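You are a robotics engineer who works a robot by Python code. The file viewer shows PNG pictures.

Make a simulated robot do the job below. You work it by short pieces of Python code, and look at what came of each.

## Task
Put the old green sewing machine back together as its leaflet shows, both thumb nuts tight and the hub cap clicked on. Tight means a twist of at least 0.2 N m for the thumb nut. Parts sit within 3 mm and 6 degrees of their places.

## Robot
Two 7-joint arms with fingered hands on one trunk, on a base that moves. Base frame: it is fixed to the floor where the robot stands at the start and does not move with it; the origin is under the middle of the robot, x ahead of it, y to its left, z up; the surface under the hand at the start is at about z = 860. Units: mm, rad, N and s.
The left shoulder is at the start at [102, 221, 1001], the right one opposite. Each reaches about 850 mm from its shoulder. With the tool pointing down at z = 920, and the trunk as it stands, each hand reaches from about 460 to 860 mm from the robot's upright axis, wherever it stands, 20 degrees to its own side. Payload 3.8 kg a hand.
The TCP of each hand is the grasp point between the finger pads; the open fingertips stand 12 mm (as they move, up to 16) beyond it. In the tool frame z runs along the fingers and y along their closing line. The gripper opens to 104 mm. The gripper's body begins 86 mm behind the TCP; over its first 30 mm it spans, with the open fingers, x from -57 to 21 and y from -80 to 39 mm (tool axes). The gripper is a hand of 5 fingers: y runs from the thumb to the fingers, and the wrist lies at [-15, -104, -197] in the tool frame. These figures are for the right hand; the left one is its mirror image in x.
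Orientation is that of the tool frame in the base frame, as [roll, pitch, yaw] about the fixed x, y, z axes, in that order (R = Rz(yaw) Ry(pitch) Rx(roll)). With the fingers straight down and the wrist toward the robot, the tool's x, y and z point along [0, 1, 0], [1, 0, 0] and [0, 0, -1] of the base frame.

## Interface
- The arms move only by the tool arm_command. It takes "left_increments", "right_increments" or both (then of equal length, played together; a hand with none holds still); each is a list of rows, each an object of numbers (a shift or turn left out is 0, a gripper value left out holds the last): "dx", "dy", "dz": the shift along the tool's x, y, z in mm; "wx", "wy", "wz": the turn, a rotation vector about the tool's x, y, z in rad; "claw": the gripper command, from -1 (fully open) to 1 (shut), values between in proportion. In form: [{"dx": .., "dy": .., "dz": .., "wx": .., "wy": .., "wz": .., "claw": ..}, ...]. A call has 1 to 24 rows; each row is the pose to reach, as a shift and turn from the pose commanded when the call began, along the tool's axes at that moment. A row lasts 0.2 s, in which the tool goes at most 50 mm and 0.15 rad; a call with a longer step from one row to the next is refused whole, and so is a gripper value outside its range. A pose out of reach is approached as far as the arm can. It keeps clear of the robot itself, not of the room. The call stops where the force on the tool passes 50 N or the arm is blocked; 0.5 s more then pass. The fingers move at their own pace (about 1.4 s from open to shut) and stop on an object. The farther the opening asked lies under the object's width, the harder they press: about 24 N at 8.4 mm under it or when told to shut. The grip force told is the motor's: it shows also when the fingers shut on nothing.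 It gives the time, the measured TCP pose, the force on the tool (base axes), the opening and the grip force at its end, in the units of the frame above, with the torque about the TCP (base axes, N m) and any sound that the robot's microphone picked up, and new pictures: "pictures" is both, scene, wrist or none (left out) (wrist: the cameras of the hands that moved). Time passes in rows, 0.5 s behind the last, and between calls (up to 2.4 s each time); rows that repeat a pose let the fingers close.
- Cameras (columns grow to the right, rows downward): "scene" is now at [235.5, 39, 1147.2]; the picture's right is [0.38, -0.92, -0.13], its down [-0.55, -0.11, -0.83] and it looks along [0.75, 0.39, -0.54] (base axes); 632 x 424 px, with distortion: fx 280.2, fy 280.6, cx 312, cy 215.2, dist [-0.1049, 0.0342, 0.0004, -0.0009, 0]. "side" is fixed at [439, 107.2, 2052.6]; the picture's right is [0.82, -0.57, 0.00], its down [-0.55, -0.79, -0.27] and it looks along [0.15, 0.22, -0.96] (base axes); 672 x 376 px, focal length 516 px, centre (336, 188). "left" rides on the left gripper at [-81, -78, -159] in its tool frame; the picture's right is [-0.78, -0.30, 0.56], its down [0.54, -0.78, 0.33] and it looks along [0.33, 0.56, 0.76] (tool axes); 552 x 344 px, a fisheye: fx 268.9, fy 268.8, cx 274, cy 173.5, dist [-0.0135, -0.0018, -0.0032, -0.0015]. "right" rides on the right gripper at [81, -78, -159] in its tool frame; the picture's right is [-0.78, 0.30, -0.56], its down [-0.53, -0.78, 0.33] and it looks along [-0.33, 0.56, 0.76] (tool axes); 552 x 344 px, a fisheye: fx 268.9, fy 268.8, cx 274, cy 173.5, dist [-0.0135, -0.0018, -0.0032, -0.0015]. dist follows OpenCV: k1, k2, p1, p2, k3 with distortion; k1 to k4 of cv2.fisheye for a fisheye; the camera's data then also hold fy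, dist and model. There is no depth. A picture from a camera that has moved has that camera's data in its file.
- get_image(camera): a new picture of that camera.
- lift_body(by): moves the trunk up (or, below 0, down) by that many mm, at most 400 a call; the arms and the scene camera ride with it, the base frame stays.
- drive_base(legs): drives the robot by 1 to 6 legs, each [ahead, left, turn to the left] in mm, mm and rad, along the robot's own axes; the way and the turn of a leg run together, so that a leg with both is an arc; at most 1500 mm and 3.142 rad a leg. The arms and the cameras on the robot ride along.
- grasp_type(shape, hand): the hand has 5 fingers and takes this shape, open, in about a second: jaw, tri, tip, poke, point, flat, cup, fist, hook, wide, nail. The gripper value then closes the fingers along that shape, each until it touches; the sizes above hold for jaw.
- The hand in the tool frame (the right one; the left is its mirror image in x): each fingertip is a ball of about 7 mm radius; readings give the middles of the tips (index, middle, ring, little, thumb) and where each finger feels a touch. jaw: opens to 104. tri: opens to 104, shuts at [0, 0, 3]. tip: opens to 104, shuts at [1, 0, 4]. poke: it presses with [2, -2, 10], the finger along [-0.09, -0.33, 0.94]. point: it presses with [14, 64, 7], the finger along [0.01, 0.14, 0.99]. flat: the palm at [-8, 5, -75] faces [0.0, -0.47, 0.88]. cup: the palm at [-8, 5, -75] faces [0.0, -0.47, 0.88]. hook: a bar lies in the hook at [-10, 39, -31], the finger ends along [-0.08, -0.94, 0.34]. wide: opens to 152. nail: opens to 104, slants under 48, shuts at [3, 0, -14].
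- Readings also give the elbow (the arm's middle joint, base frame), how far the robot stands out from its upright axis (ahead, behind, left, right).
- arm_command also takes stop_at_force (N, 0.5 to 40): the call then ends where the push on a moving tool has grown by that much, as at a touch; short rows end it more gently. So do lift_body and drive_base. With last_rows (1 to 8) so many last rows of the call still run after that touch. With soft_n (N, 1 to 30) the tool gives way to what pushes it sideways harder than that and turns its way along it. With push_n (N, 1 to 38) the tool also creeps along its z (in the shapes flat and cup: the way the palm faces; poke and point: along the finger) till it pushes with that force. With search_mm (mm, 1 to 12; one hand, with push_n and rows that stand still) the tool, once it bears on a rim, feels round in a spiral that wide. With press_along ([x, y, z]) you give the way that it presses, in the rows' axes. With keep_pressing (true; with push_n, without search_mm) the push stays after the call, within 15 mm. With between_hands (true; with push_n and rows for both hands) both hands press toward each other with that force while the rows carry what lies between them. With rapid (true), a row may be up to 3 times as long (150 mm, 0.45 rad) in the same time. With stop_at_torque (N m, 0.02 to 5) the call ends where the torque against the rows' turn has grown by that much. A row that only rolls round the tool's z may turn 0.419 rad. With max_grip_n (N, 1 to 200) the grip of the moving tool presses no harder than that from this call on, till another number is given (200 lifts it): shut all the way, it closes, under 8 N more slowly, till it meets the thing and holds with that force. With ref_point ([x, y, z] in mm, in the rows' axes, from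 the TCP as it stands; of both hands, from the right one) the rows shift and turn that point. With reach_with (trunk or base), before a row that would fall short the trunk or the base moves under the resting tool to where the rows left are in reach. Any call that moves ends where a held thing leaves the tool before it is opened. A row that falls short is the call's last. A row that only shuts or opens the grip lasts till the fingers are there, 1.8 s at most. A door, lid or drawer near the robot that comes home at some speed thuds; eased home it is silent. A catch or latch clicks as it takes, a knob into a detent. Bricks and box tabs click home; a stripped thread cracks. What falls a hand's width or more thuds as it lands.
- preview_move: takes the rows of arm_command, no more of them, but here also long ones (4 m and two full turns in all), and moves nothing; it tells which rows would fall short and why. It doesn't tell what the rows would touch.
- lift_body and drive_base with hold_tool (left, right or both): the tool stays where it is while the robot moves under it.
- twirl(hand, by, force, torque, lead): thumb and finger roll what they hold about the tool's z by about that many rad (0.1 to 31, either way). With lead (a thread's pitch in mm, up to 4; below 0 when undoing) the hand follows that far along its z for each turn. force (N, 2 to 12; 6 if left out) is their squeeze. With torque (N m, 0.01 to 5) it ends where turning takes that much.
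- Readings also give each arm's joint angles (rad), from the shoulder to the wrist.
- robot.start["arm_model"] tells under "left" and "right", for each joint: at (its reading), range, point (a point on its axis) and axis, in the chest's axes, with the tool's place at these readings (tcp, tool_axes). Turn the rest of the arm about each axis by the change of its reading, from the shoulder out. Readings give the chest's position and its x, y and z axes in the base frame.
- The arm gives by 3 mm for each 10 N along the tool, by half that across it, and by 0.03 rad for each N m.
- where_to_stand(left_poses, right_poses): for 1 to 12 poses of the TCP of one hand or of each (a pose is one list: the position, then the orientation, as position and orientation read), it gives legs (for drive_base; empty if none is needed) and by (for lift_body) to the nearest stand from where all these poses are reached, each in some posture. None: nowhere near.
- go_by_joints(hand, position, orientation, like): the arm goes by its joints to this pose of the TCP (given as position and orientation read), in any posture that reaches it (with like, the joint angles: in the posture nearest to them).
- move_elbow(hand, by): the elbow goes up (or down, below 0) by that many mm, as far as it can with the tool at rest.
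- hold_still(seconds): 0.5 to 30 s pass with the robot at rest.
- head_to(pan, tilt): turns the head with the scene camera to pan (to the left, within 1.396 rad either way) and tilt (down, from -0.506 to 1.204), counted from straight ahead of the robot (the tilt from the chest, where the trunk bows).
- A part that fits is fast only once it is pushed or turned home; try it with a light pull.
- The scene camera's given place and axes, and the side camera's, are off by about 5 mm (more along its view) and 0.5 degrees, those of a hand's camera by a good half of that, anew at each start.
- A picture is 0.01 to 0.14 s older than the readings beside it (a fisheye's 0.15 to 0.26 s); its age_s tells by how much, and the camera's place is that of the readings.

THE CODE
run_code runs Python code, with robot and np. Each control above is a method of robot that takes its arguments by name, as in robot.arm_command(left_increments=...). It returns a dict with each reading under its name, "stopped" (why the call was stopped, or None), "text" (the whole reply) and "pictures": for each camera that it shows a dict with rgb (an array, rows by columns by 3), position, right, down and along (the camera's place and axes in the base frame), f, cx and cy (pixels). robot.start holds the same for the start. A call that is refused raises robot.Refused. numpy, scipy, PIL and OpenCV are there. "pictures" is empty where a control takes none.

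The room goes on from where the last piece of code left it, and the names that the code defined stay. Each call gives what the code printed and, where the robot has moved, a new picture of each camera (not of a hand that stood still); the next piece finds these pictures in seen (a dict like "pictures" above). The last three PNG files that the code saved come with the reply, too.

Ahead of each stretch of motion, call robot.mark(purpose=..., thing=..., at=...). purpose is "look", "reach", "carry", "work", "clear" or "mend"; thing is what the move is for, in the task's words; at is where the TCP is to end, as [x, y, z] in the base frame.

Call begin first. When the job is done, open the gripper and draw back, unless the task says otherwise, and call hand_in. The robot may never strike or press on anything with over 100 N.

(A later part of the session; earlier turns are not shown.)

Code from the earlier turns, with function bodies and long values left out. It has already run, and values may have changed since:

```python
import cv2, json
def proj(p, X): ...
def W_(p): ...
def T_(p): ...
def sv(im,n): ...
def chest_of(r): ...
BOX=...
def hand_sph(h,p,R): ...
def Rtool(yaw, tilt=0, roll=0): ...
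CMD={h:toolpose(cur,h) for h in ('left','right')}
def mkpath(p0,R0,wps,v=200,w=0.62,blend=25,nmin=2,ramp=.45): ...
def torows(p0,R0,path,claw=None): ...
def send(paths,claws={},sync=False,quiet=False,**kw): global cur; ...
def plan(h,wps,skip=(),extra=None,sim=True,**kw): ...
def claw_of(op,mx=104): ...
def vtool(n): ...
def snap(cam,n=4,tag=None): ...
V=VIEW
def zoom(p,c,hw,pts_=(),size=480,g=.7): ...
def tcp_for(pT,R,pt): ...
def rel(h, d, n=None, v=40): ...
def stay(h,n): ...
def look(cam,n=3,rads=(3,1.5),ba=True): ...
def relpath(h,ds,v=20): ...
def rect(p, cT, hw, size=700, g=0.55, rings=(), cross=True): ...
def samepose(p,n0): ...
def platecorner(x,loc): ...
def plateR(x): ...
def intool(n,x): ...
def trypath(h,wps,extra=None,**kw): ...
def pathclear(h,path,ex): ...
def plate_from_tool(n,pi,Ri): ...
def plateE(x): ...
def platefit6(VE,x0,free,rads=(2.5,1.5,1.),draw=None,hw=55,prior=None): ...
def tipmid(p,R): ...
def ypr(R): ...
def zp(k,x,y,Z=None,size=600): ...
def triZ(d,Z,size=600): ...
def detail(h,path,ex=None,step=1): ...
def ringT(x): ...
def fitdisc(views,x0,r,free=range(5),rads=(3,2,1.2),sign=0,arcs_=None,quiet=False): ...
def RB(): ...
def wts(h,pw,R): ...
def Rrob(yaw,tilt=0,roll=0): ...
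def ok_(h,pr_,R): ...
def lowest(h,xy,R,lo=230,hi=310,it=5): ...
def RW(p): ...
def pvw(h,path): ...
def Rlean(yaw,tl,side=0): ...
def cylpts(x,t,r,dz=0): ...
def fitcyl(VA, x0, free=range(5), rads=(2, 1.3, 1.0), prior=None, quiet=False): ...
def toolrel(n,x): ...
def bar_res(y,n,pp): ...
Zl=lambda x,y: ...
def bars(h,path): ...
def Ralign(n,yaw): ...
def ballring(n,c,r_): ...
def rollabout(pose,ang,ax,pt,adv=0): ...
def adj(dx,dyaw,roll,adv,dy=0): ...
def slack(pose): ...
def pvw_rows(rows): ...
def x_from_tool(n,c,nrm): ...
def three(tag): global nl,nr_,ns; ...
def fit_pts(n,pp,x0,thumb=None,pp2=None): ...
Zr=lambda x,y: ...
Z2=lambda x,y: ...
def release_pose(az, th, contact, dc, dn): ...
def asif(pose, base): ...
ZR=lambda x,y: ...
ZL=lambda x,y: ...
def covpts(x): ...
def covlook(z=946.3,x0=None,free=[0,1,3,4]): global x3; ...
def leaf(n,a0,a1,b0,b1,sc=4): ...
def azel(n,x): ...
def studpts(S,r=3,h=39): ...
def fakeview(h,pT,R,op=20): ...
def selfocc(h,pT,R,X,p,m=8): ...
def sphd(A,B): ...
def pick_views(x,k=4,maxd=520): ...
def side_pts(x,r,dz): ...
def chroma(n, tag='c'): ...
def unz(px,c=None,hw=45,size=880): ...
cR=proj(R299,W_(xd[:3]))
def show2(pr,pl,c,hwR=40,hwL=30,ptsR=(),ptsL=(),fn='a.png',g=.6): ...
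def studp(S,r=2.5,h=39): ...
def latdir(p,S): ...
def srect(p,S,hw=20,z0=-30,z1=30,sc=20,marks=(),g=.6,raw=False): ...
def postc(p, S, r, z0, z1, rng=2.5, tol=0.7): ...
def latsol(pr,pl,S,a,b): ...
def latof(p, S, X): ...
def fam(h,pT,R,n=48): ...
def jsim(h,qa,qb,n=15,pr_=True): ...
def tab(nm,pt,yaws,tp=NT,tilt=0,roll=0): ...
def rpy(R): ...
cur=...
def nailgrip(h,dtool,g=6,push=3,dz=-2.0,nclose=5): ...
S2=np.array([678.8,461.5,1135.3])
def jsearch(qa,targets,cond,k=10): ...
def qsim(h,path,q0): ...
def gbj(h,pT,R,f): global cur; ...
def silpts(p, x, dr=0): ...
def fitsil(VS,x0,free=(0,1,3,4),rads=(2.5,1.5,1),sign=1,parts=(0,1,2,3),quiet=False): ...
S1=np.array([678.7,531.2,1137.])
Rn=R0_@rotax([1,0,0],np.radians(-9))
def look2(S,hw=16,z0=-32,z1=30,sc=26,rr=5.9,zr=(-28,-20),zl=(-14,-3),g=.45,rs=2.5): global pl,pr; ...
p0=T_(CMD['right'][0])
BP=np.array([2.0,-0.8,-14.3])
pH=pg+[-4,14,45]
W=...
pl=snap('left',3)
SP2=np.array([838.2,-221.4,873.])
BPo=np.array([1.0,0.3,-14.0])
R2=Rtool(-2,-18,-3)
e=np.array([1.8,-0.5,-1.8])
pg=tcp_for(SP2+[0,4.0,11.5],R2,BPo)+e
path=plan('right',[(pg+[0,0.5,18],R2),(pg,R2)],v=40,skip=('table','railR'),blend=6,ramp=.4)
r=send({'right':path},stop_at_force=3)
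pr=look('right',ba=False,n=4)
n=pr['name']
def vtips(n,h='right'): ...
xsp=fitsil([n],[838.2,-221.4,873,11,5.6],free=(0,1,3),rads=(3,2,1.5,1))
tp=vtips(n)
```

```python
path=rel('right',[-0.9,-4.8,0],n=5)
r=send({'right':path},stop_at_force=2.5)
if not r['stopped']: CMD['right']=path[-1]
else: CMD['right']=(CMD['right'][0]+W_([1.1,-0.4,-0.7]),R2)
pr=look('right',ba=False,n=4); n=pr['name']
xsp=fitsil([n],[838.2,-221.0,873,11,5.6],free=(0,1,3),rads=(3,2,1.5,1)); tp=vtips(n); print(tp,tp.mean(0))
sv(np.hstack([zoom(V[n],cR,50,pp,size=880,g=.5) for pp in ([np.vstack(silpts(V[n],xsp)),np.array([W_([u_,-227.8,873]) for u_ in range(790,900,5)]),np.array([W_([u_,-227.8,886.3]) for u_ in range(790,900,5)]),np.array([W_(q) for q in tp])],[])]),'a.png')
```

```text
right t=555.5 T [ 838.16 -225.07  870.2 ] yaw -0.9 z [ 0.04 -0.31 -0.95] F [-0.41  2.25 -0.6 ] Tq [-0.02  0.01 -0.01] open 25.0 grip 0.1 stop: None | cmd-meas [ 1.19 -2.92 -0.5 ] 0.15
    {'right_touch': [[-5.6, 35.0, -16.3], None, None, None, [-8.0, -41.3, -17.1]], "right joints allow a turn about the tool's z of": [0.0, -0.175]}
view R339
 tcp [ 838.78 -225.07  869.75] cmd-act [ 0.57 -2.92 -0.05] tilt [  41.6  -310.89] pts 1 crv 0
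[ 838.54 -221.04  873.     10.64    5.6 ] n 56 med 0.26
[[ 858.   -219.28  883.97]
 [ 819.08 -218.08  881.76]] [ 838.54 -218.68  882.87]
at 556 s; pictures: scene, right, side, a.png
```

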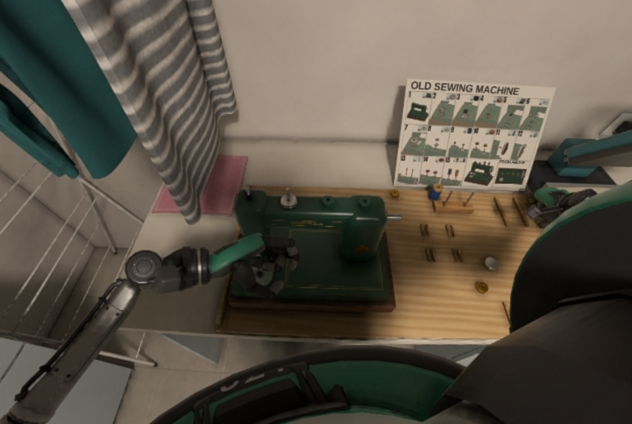

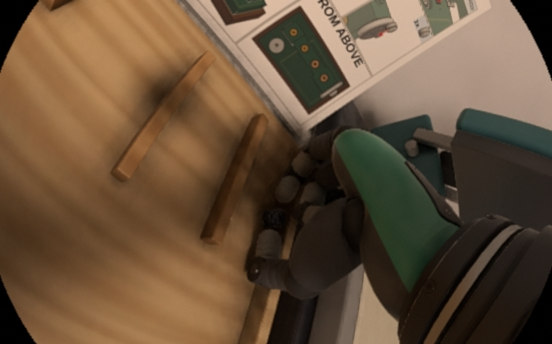

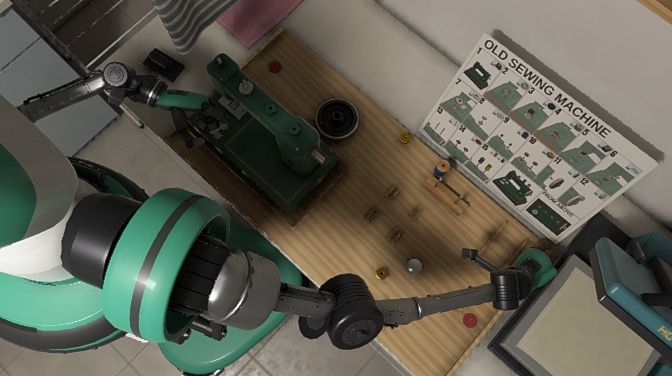

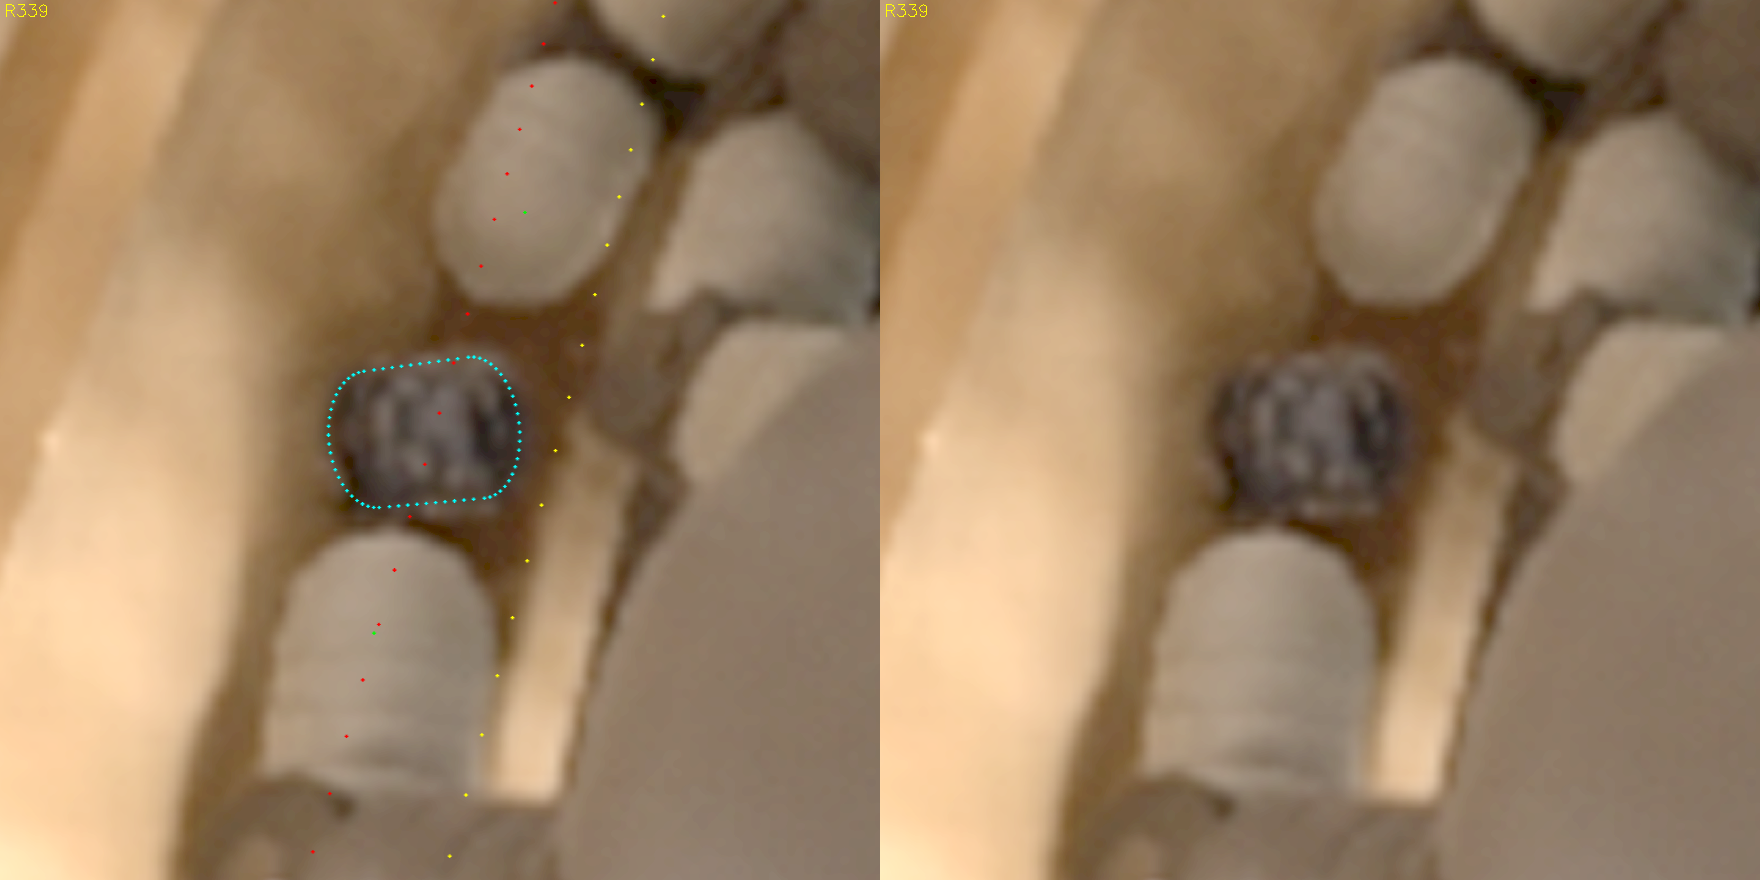

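```python
r=send({'right':stay('right',5)},{'right':1.0},max_grip_n=5); print(r['right_fingertips'][0],r['right_fingertips'][4])
p1_=snap('right',3)
r=send({'right':relpath('right',[np.array([0,7.5,0.6])],v=10)}); print(r['right_fingertips'][0],r['right_fingertips'][4])
pr=look('right',ba=False,n=4); n=pr['name']; tp=vtips(n); print(tp,tp.mean(0))
sv(np.hstack([zoom(q,cR,40,[],size=880,g=.5) for q in (p1_,pr)]),'a.png')
```

```text
right t=557.0 T [ 837.47 -226.76  870.3 ] yaw -1.0 z [ 0.04 -0.31 -0.95] F [0.45 2.87 0.2 ] Tq [-0.03 -0.02  0.08] open 7.1 grip 5.4 stop: None | cmd-meas [ 1.88 -1.23 -0.6 ] 0.11
    {'left_mean force': [-0.08, 0.12, -0.06], 'right_mean force': [-0.37, 2.6, -0.04], 'right_touch': [[4.2, 5.0, -14.3], None, None, None, [2.9, -8.2, -14.8]], "right joints allow a turn about the tool's z of": [0.0, -0.175]}
[2.8, 10.7, -12.8] [3.1, -13.8, -14.8]
view R340
right t=558.2 T [ 838.58 -219.63  870.7 ] yaw -1.0 z [ 0.04 -0.31 -0.95] F [ 0.44 -0.31 -0.4 ] Tq [-0.02  0.02 -0.04] open 6.9 grip 2.9 stop: None | cmd-meas [ 0.77 -0.86 -0.4 ] 0.09
    {'right_touch': [[4.8, 4.8, -14.2], None, None, None, [2.8, -6.9, -13.9]], "right joints allow a turn about the tool's z of": [0.0, -0.175]}
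[2.8, 10.7, -12.8] [3.1, -13.8, -14.8]
view R341
 tcp [ 838.33 -219.85  870.76] cmd-act [ 1.02 -0.64 -0.46] tilt [  42.33 -310.83] pts 1 crv 0
[[ 849.51 -214.85  883.1 ]
 [ 824.97 -213.49  883.67]] [ 837.24 -214.17  883.39]
at 558 s; pictures: scene, right, side, a.png
```

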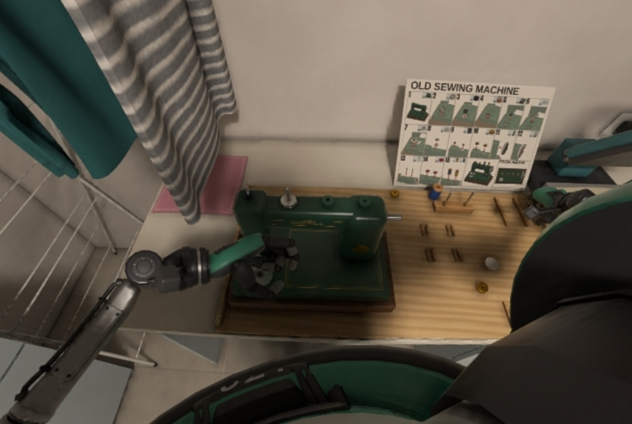

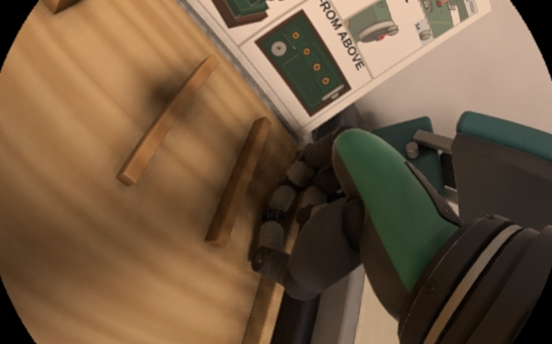

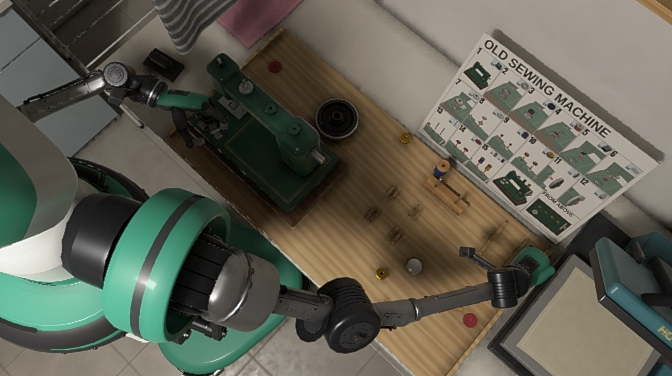

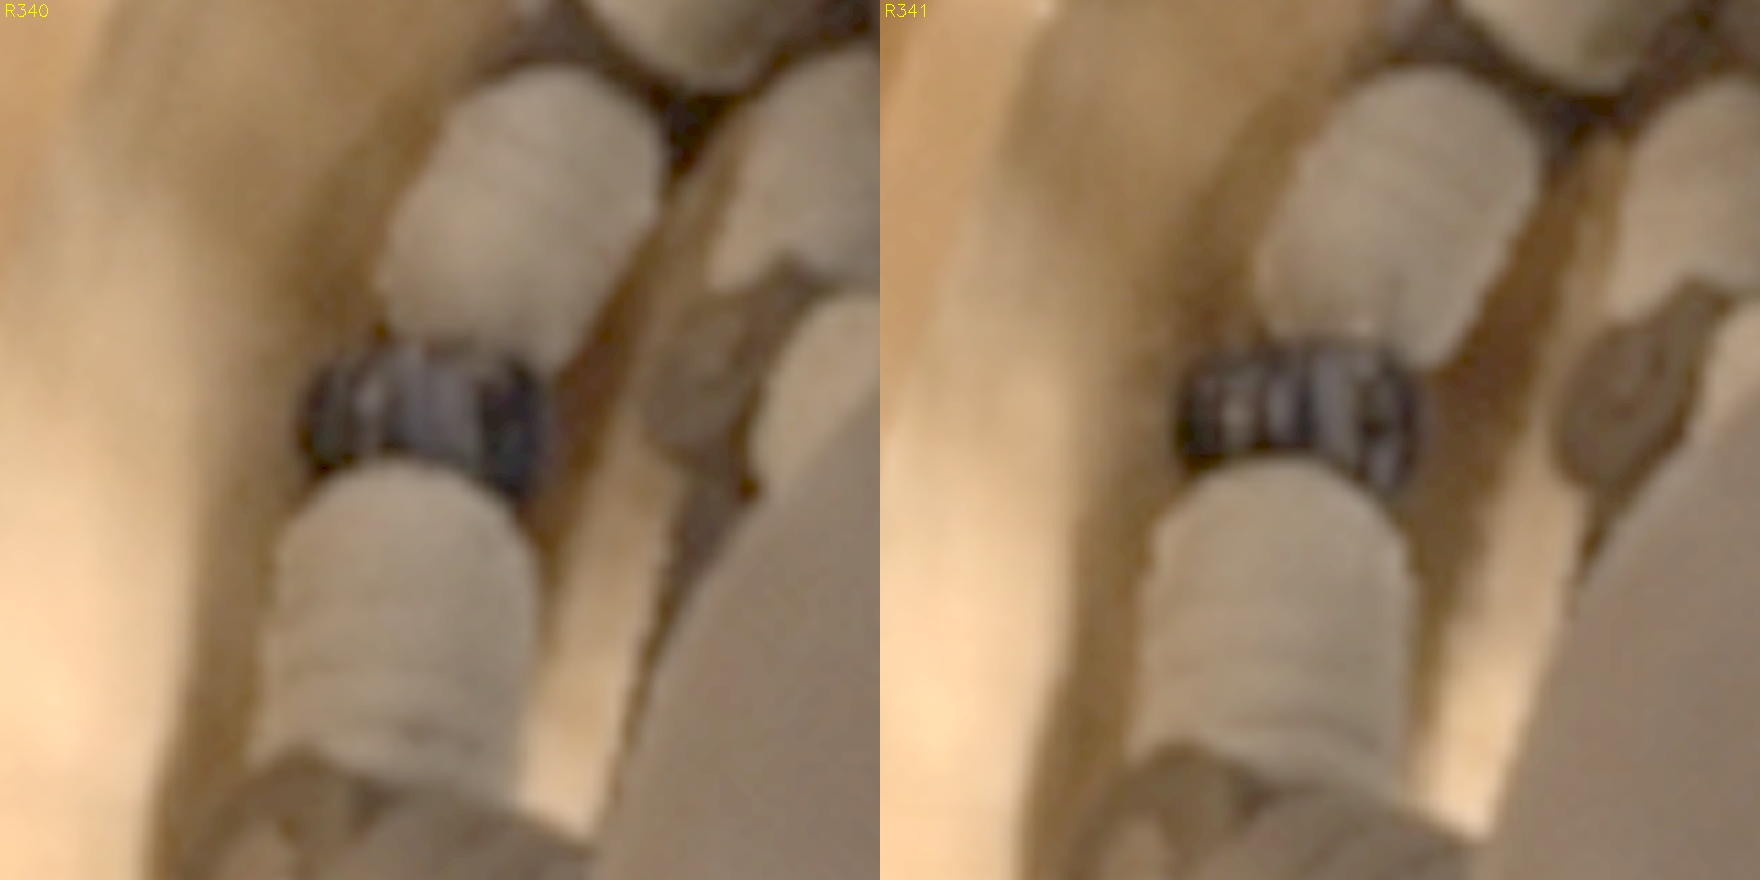

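```python
robot.mark(purpose='carry',thing='black spring (second)',at=list(W_([682,461,1100])))
r=send({'right':rel('right',[0,0.3,0.2],n=2)+[(CMD['right'][0]+W_([-k*.5,0.3+1.5*k,8*k]),R2) for k in range(1,5)]},{'right':1.0},max_grip_n=6.5); print(r['right_fingertips'][0],r['right_fingertips'][4])
pr=look('right',ba=False,n=4); n=pr['name']; tp=vtips(n)
c0=tp.mean(0); xsp=fitsil([n],[c0[0],c0[1],c0[2]-9,11.5,5.6],free=(0,1,2),rads=(3,2,1.5,1),parts=(0,1,2)); print(c0); SB=toolrel(n,np.r_[xsp[:3],0,0])[0]; print(SB)
sv(np.hstack([zoom(pr,cR,30,pp,size=880,g=.5) for pp in ([np.vstack(silpts(V[n],xsp))],[])]),'a.png')
```

```text
right t=559.9 T [ 836.74 -211.93  903.6 ] yaw -1.1 z [ 0.04 -0.31 -0.95] F [ 0.1  -0.02  0.  ] Tq [ 0.    0.01 -0.01] open 6.9 grip 2.9 stop: None | cmd-meas [ 0.61 -2.26 -1.3 ] 0.05
    {'right_touch': [[4.1, 4.9, -14.2], None, None, None, [3.5, -6.1, -14.7]], "right joints allow a turn about the tool's z of": [0.349, -0.524]}
[2.8, 10.7, -12.8] [3.1, -13.8, -14.8]
view R342
 tcp [ 835.92 -213.02  903.38] cmd-act [ 1.43 -1.16 -1.08] tilt [  42.11 -311.09] pts 1 crv 0
[ 838.34 -211.92  903.17   11.5     5.6 ] n 39 med 0.08
[ 834.84 -207.34  916.01]
[ 1.19  2.39 -0.04]
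at 560 s; pictures: scene, right, side, a.png
```

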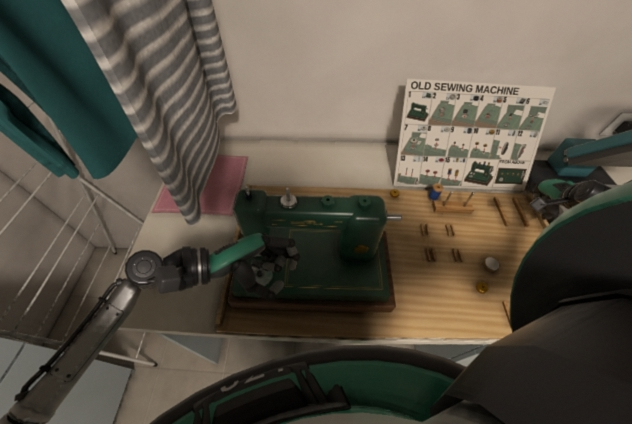

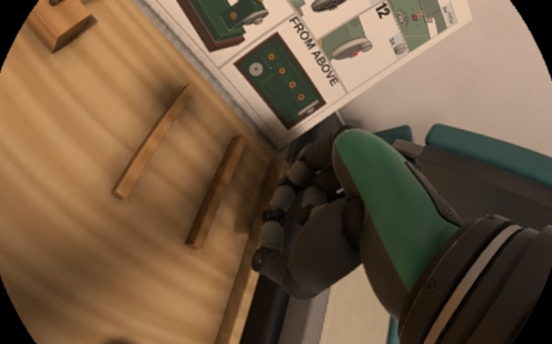

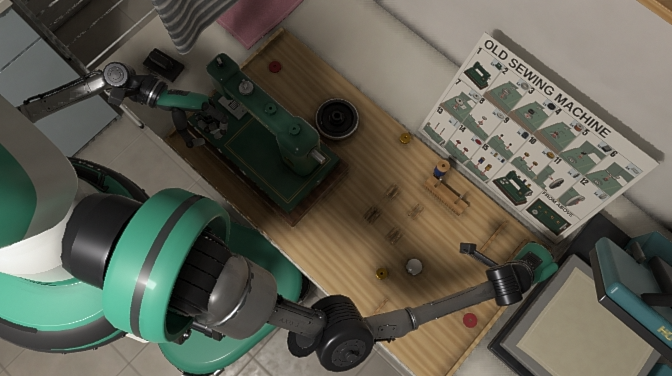

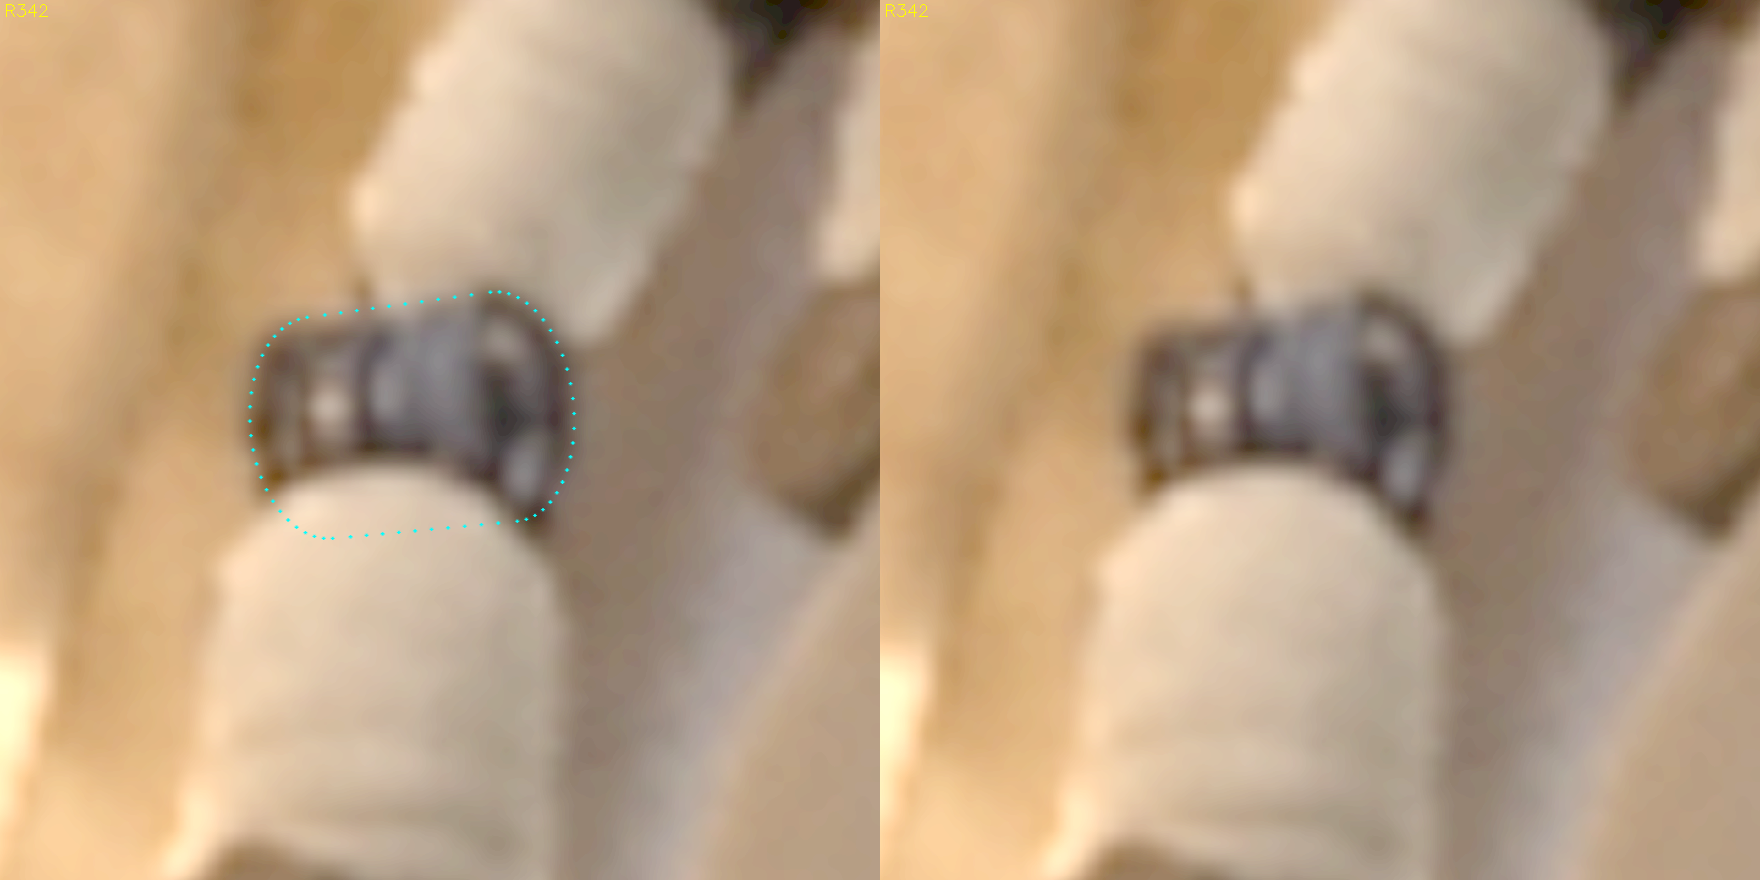

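```python
Rt=lambda y:Rtool(y,-18,-3)
# place of the spring on the camera ray where it lies between the tips
o=T_(np.array(pr['position'])); t_,R_=vtool(n); cm=xsp[:3]+[0,0,6]
f_=lambda s:R_.T@(W_(o+(cm-o)*s)-t_); s=min(np.linspace(.9,1.05,301),key=lambda s:abs(f_(s)[1]+0.6)); print(f_(s))
dn=R_.T@np.array([0,0,-1.]); SB=f_(s)+6.7*dn; print(SB)
ch=chest_of(cur); ex=[list(SB-6*dn)+[8]]
for ys in (100,108):
    pS=tcp_for(S2+[0,0,12],Rt(ys),SB)
    pathR=plan('right',[([825,-175,975],Rt(3)),([795,-60,1030],Rt(28)),([765,220,1155],Rt(82)),([715,390,1175],Rt(ys)),([688,445,1160],Rt(ys)),(pS,Rt(ys))],v=200,w=.55,extra=ex,blend=40,skip=('stud2',),ramp=.6)
detail('right',pathR,ex,2); LH=hand_sph('left',*CMD['left']); print(min(sphd(hand_sph('right',*q),LH) for q in pathR))
```

```text
[  2.6   -0.62 -11.98]
[ 4.67 -0.95 -5.61]
 sim right rows 25 ik True hand (30.9, 'railR', 28, 0) arm (126.7, 'lid', 11, 1) jmargin 0.23 elbow [ 573.   42. 1230.] q [ 0.55  0.93 -0.63  2.26 -1.97  1.16  2.66]
 preview: every row is in reach
 sim right rows 25 ik True hand (30.9, 'railR', 28, 0) arm (126.7, 'lid', 11, 1) jmargin 0.29 elbow [ 574.   47. 1227.] q [ 0.55  0.91 -0.6   2.21 -1.85  1.19  2.46]
 preview: every row is in reach
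0 [ 836. -211.  908.] (43.3, 'railR', 24) (30.9, 'railR') (126.8, 'lid') [-0.16  0.76  0.65  0.95 -2.31  0.64  2.5 ] m0.50 dsw 636 
2 [ 829. -187.  952.] (50.2, 'lid', 13) (81.4, 'railR') (127.5, 'lid') [-0.32  0.73  0.74  1.24 -2.34  0.77  2.6 ] m0.40 dsw 599 
4 [ 815. -137.  993.] (90.6, 'lid', 13) (122.9, 'table') (144.7, 'lid') [-0.48  0.69  0.82  1.52 -2.25  0.88  2.55] m0.45 dsw 551 
6 [ 801.  -81. 1020.] (105.0, 'pinB', 15) (111.0, 'pinB') (170.8, 'lid') [-0.58  0.65  0.86  1.72 -2.12  0.96  2.43] m0.57 dsw 511 
8 [ 791.  -20. 1048.] (129.5, 'pinB', 15) (119.4, 'pinB') (199.4, 'lid') [-0.64  0.65  0.87  1.88 -2.01  1.04  2.34] m0.52 dsw 474 
10 [ 784.   43. 1076.] (161.1, 'pinA', 15) (147.3, 'pinA') (230.9, 'lid') [-0.65  0.69  0.86  2.01 -1.92  1.11  2.28] m0.50 dsw 442 
12 [ 777.  106. 1104.] (146.3, 'shaft', 15) (165.1, 'shaft') (265.7, 'lid') [-0.63  0.76  0.82  2.1  -1.82  1.18  2.25] m0.41 dsw 416 
14 [ 770.  169. 1132.] (104.3, 'pillar', 15) (127.4, 'shaft') (273.4, 'shaft') [-0.56  0.88  0.74  2.16 -1.72  1.23  2.23] m0.35 dsw 397 
16 [ 760.  235. 1156.] (86.4, 'pillar', 15) (87.4, 'pillar') (263.3, 'pillar') [-0.45  1.03  0.59  2.19 -1.62  1.22  2.23] m0.32 dsw 382 
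18 [ 739.  309. 1165.] (81.7, 'boss2', 15) (71.1, 'pillar') (243.1, 'pillar') [-0.24  1.25  0.29  2.22 -1.51  1.08  2.25] m0.29 dsw 363 
20 [ 717.  382. 1172.] (73.3, 'stud2', 15) (67.2, 'boss1') (222.2, 'boss2') [ 0.39  1.19 -0.33  2.21 -1.54  1.13  2.28] m0.30 dsw 354 
22 [ 690.  444. 1157.] (45.6, 'stud2', 15) (27.7, 'stud2') (183.0, 'boss2') [ 0.53  0.98 -0.54  2.22 -1.76  1.19  2.43] m0.29 dsw 338 
24 [ 684.  465. 1143.] (32.5, 'stud2', 24) (9.3, 'stud2') (164.0, 'boss2') [ 0.55  0.91 -0.6   2.21 -1.85  1.19  2.46] m0.30 dsw 337 
69.15274272550492
at 560 s; pictures: scene, side
```

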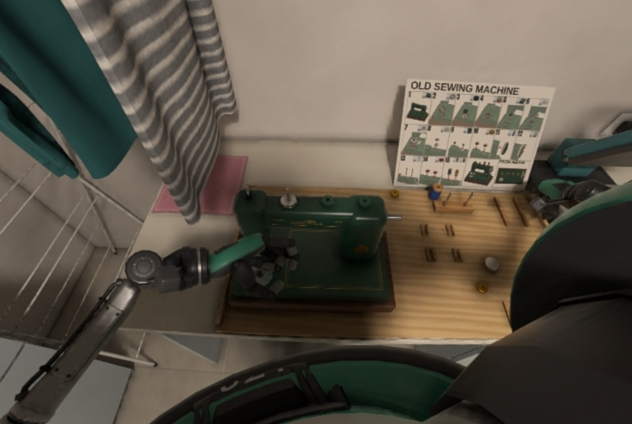

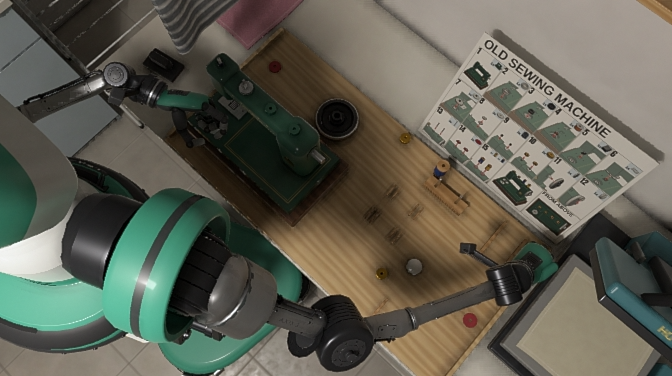

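```python
ys=98; pS=tcp_for(S2+[0,0,10],Rt(ys),SB)+[0,1.0,0]
pathR=plan('right',[([825,-175,975],Rt(3)),([795,-60,1030],Rt(28)),([765,220,1155],Rt(82)),([715,390,1175],Rt(ys)),([688,445,1158],Rt(ys)),(pS,Rt(ys))],v=200,w=.55,extra=ex,blend=40,skip=('stud2',),ramp=.6)
r=send({'right':pathR}); print(r['right_joint angles'])
a,b=look2(S2,z0=-32,z1=32,zr=(-20,-12),zl=(-14,-3))
```

```text
sim right rows 25 ik True hand (30.9, 'railR', 28, 0) arm (126.7, 'lid', 11, 1) jmargin 0.22 elbow [ 572.   43. 1229.] q [ 0.54  0.93 -0.64  2.27 -2.01  1.16  2.7 ]
 preview: every row is in reach
right t=562.8 T [ 779.57   76.62 1088.5 ] yaw 54.7 z [ 0.28 -0.14 -0.95] F [-1.02  0.03 -0.3 ] Tq [-0.02 -0.03  0.03] open 6.9 grip 3.0 stop: None | cmd-meas [ 1.  -2.   1.6] 0.2
    {'right_touch': [[4.0, 4.9, -13.9], None, None, None, [3.3, -8.3, -13.9]], "right joints allow a turn about the tool's z of": [0.873, -4.712]}
right t=566.0 T [ 684.62  465.13 1141.4 ] yaw 98.7 z [ 0.29  0.1  -0.95] F [0.74 0.55 0.4 ] Tq [-0.01  0.03  0.  ] open 6.6 grip 2.4 stop: None | cmd-meas [ 0.11 -0.53  0.06] 0.26
    {'right_touch': [[4.9, 4.6, -14.5], None, None, None, [3.4, -7.9, -14.2]], "right joints allow a turn about the tool's z of": [0.698, -5.934]}
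[0.494, 0.878, -0.581, 2.272, -2.039, 1.206, 2.684]
view R343
 tcp [ 684.24  466.39 1141.46] cmd-act [ 0.48 -1.8  -0.  ] tilt [294.97  95.28] pts 2 crv 23
view L344
(np.float64(-1.55), np.float64(2.8)) (np.float64(-0.45), np.float64(2.35))
at 566 s; pictures: scene, right, side, a.png
```

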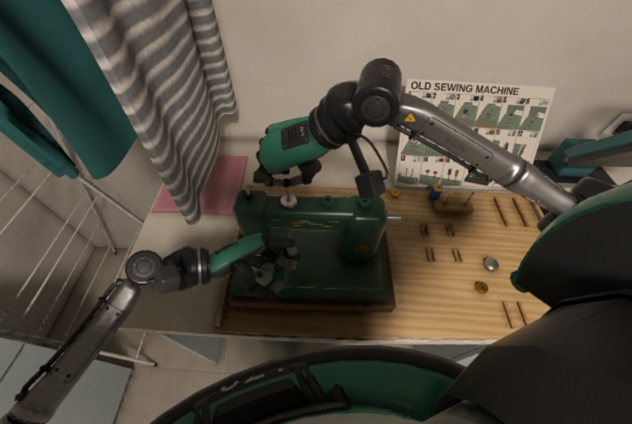

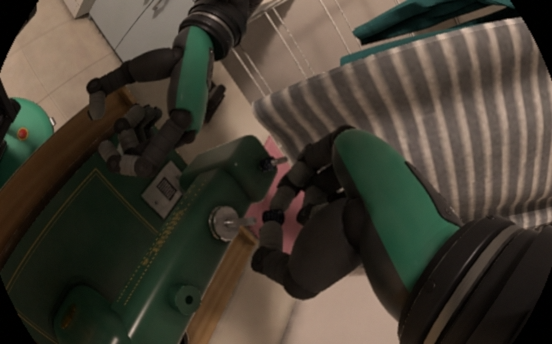

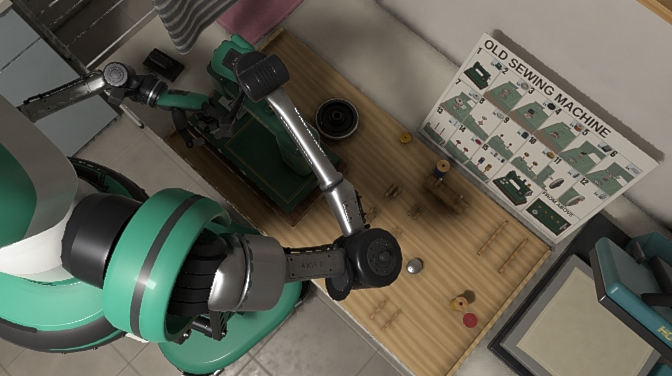

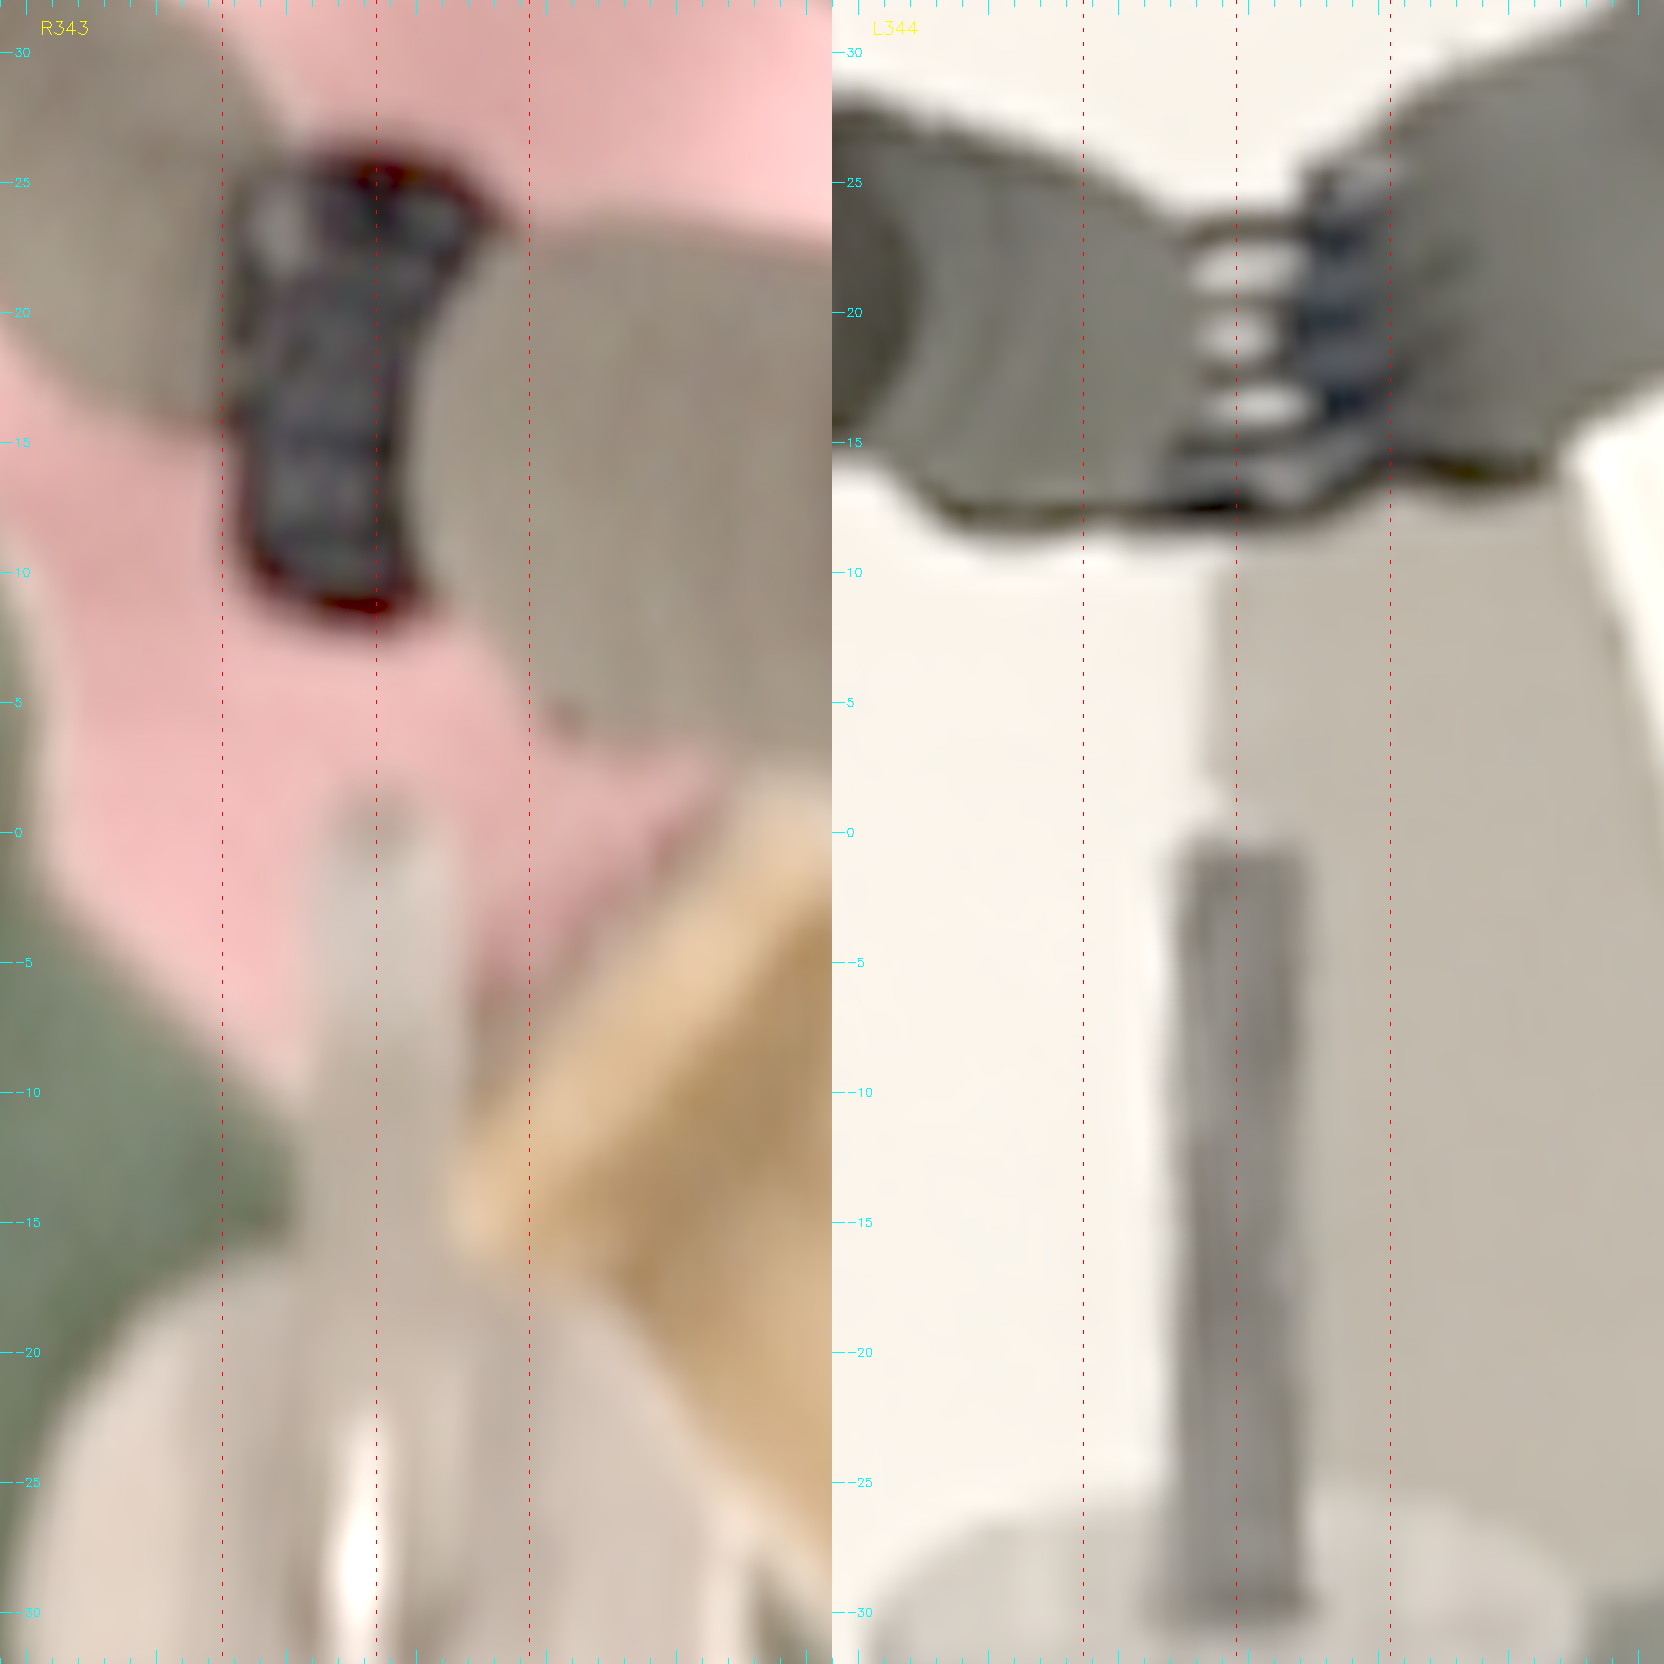

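```python
d=latsol(pr,pl,S2,0.1,-0.45); print(d)
r=send({'right':relpath('right',[d+[0,0,-10.3]],v=18)})
a,b=look2(S2,z0=-22,z1=24,zr=(-14,-6),zl=(-14,-3))
```

```text
[0.43 0.27 0.  ]
right t=567.0 T [ 685.02  466.88 1132.7 ] yaw 98.9 z [ 0.29  0.1  -0.95] F [-0.34  1.21  0.2 ] Tq [ 0.01 -0.   -0.01] open 6.6 grip 2.8 stop: None | cmd-meas [ 0.14 -2.02 -1.54] 0.2
    {'right_touch': [[3.8, 5.2, -13.7], None, None, None, [3.0, -8.0, -12.9]], "right joints allow a turn about the tool's z of": [0.698, -5.934]}
view R345
 tcp [ 684.91  466.87 1131.82] cmd-act [ 0.24 -2.01 -0.66] tilt [295.63  95.8 ] pts 2 crv 29
view L346
(np.float64(-0.9), np.float64(2.5)) (np.float64(-0.6), np.float64(2.4))
at 567 s; pictures: scene, right, side, a.png
```

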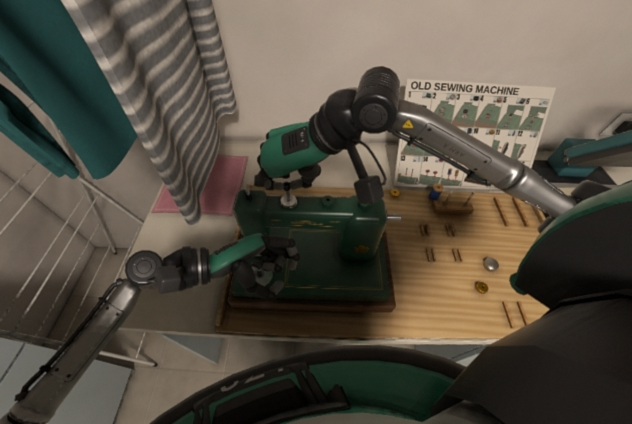

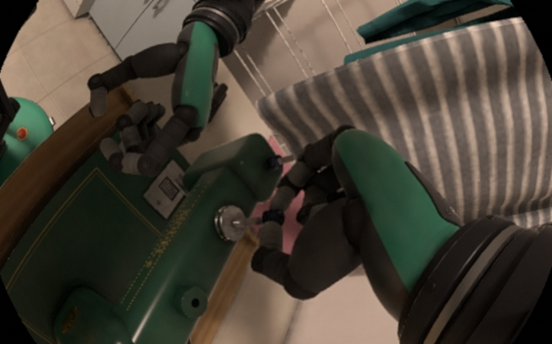

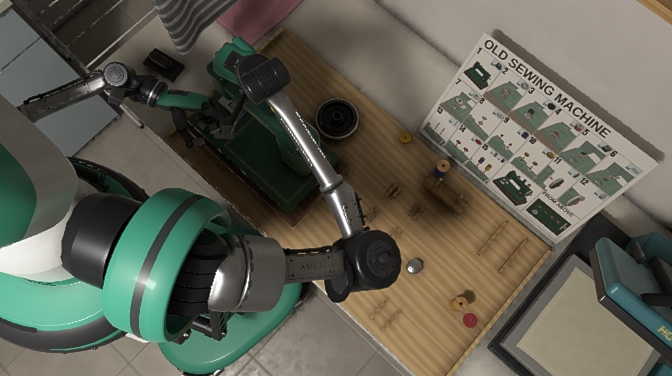

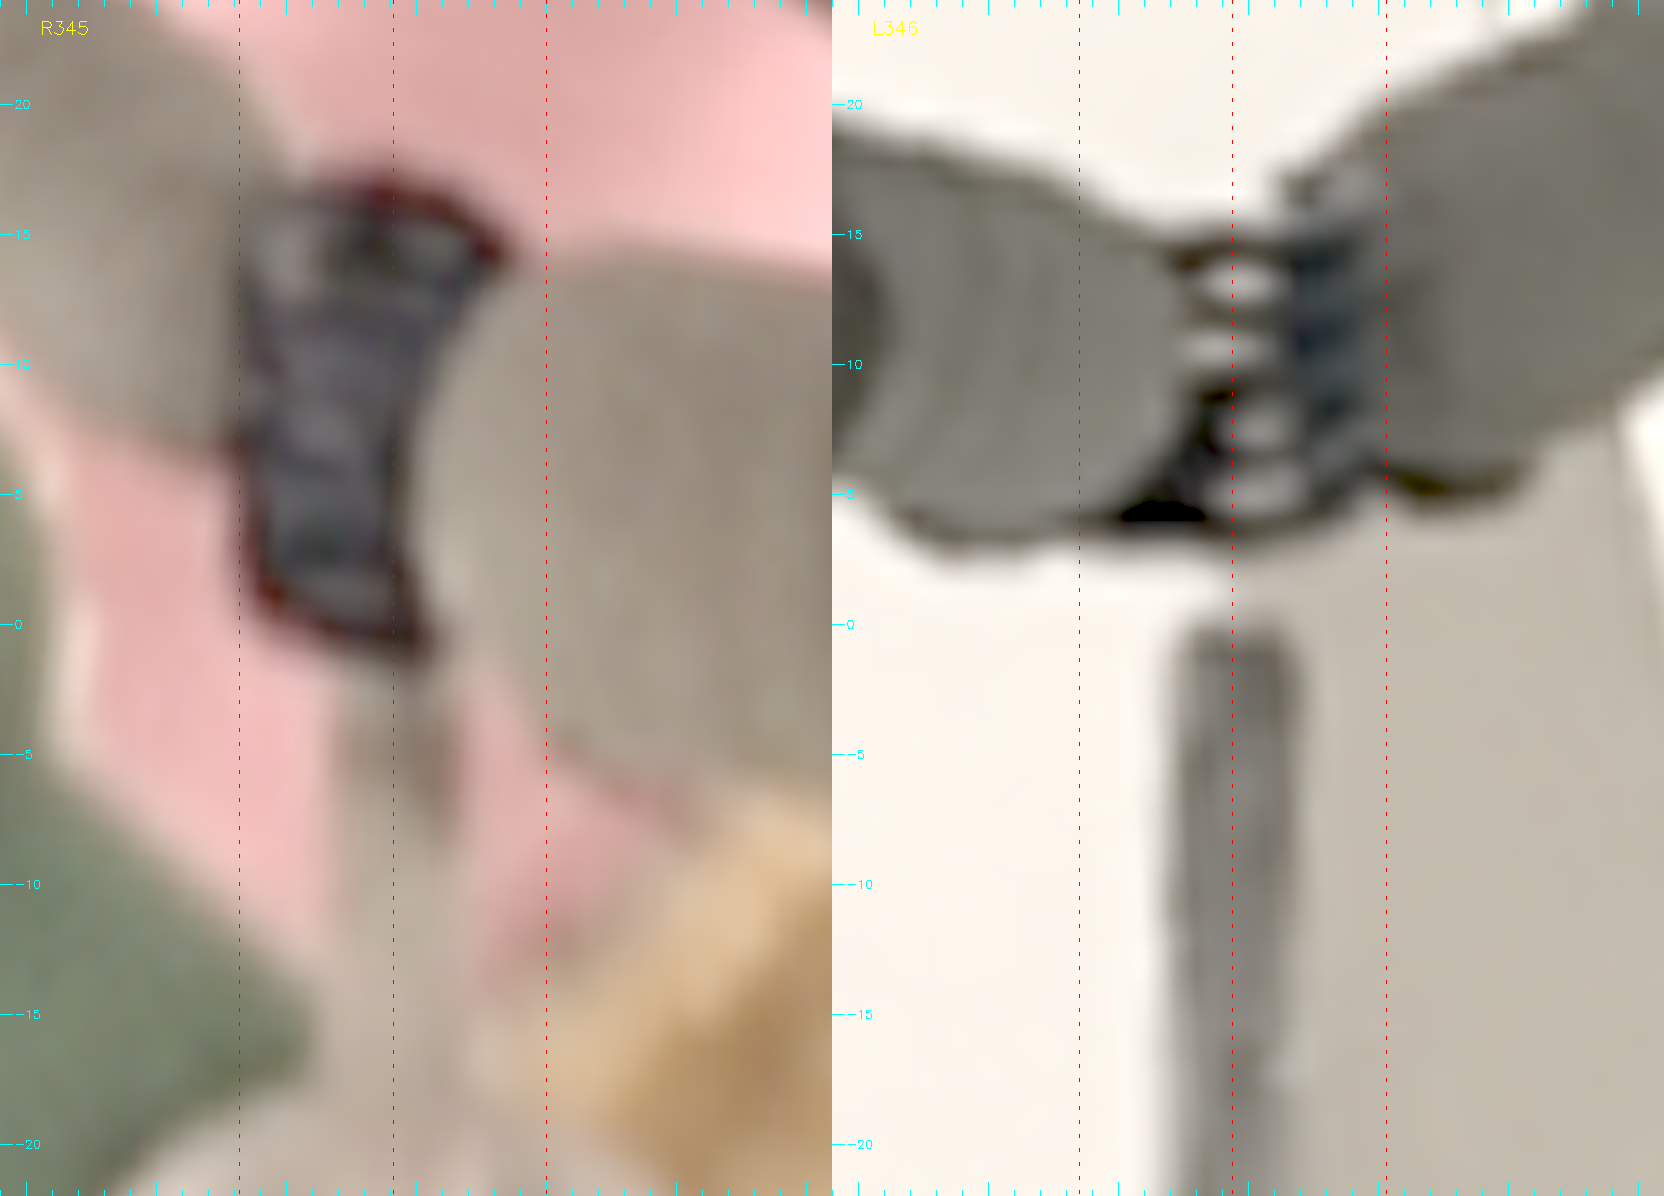

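```python
d=latsol(pr,pl,S2,0.45,0.0); n0=pr['name']
path=relpath('right',[d+[0,0,-1.5],d+[0,0,-7.5]],v=9)
r=send({'right':path},stop_at_force=2.4)
if not r['stopped']: CMD['right']=path[-1]
p1_=snap('right',3)
cs=proj(V[n0],W_(S2+[0,0,10])); print(cs)
dark=lambda p:(lambda a:(a<np.percentile(a,25)))(cv2.GaussianBlur(p['rgb'].astype(np.float32).mean(2),(0,0),.8)[int(cs[1])-12:int(cs[1])+13,int(cs[0])-16:int(cs[0])+17])
sv(np.hstack([zoom(q,cs,22,[],size=600,g=.45) for q in (V[n0],p1_)]),'b.png')
a,b=look2(S2,z0=-22,z1=24,zr=(-18,-10),zl=(-16,-8))
```

```text
right t=568.5 T [ 684.42  465.58 1124.7 ] yaw 98.8 z [ 0.3   0.1  -0.95] F [ 0.12 -0.85  0.4 ] Tq [ 0.02 -0.05  0.01] open 6.6 grip 2.8 stop: None | cmd-meas [ 1.14 -0.97 -1.04] 0.29
    {'right_touch': [[4.4, 5.7, -13.7], None, None, None, [3.2, -8.0, -14.0]], "right joints allow a turn about the tool's z of": [0.698, -6.109]}
view R347
[275.1  219.71]
view R348
 tcp [ 684.27  466.14 1124.23] cmd-act [ 1.29 -1.53 -0.57] tilt [295.79  97.61] pts 2 crv 41
view L349
(np.float64(-0.55), np.float64(2.4)) (np.float64(-0.65), np.float64(2.35))
at 569 s; pictures: scene, right, side, b.png, a.png
```

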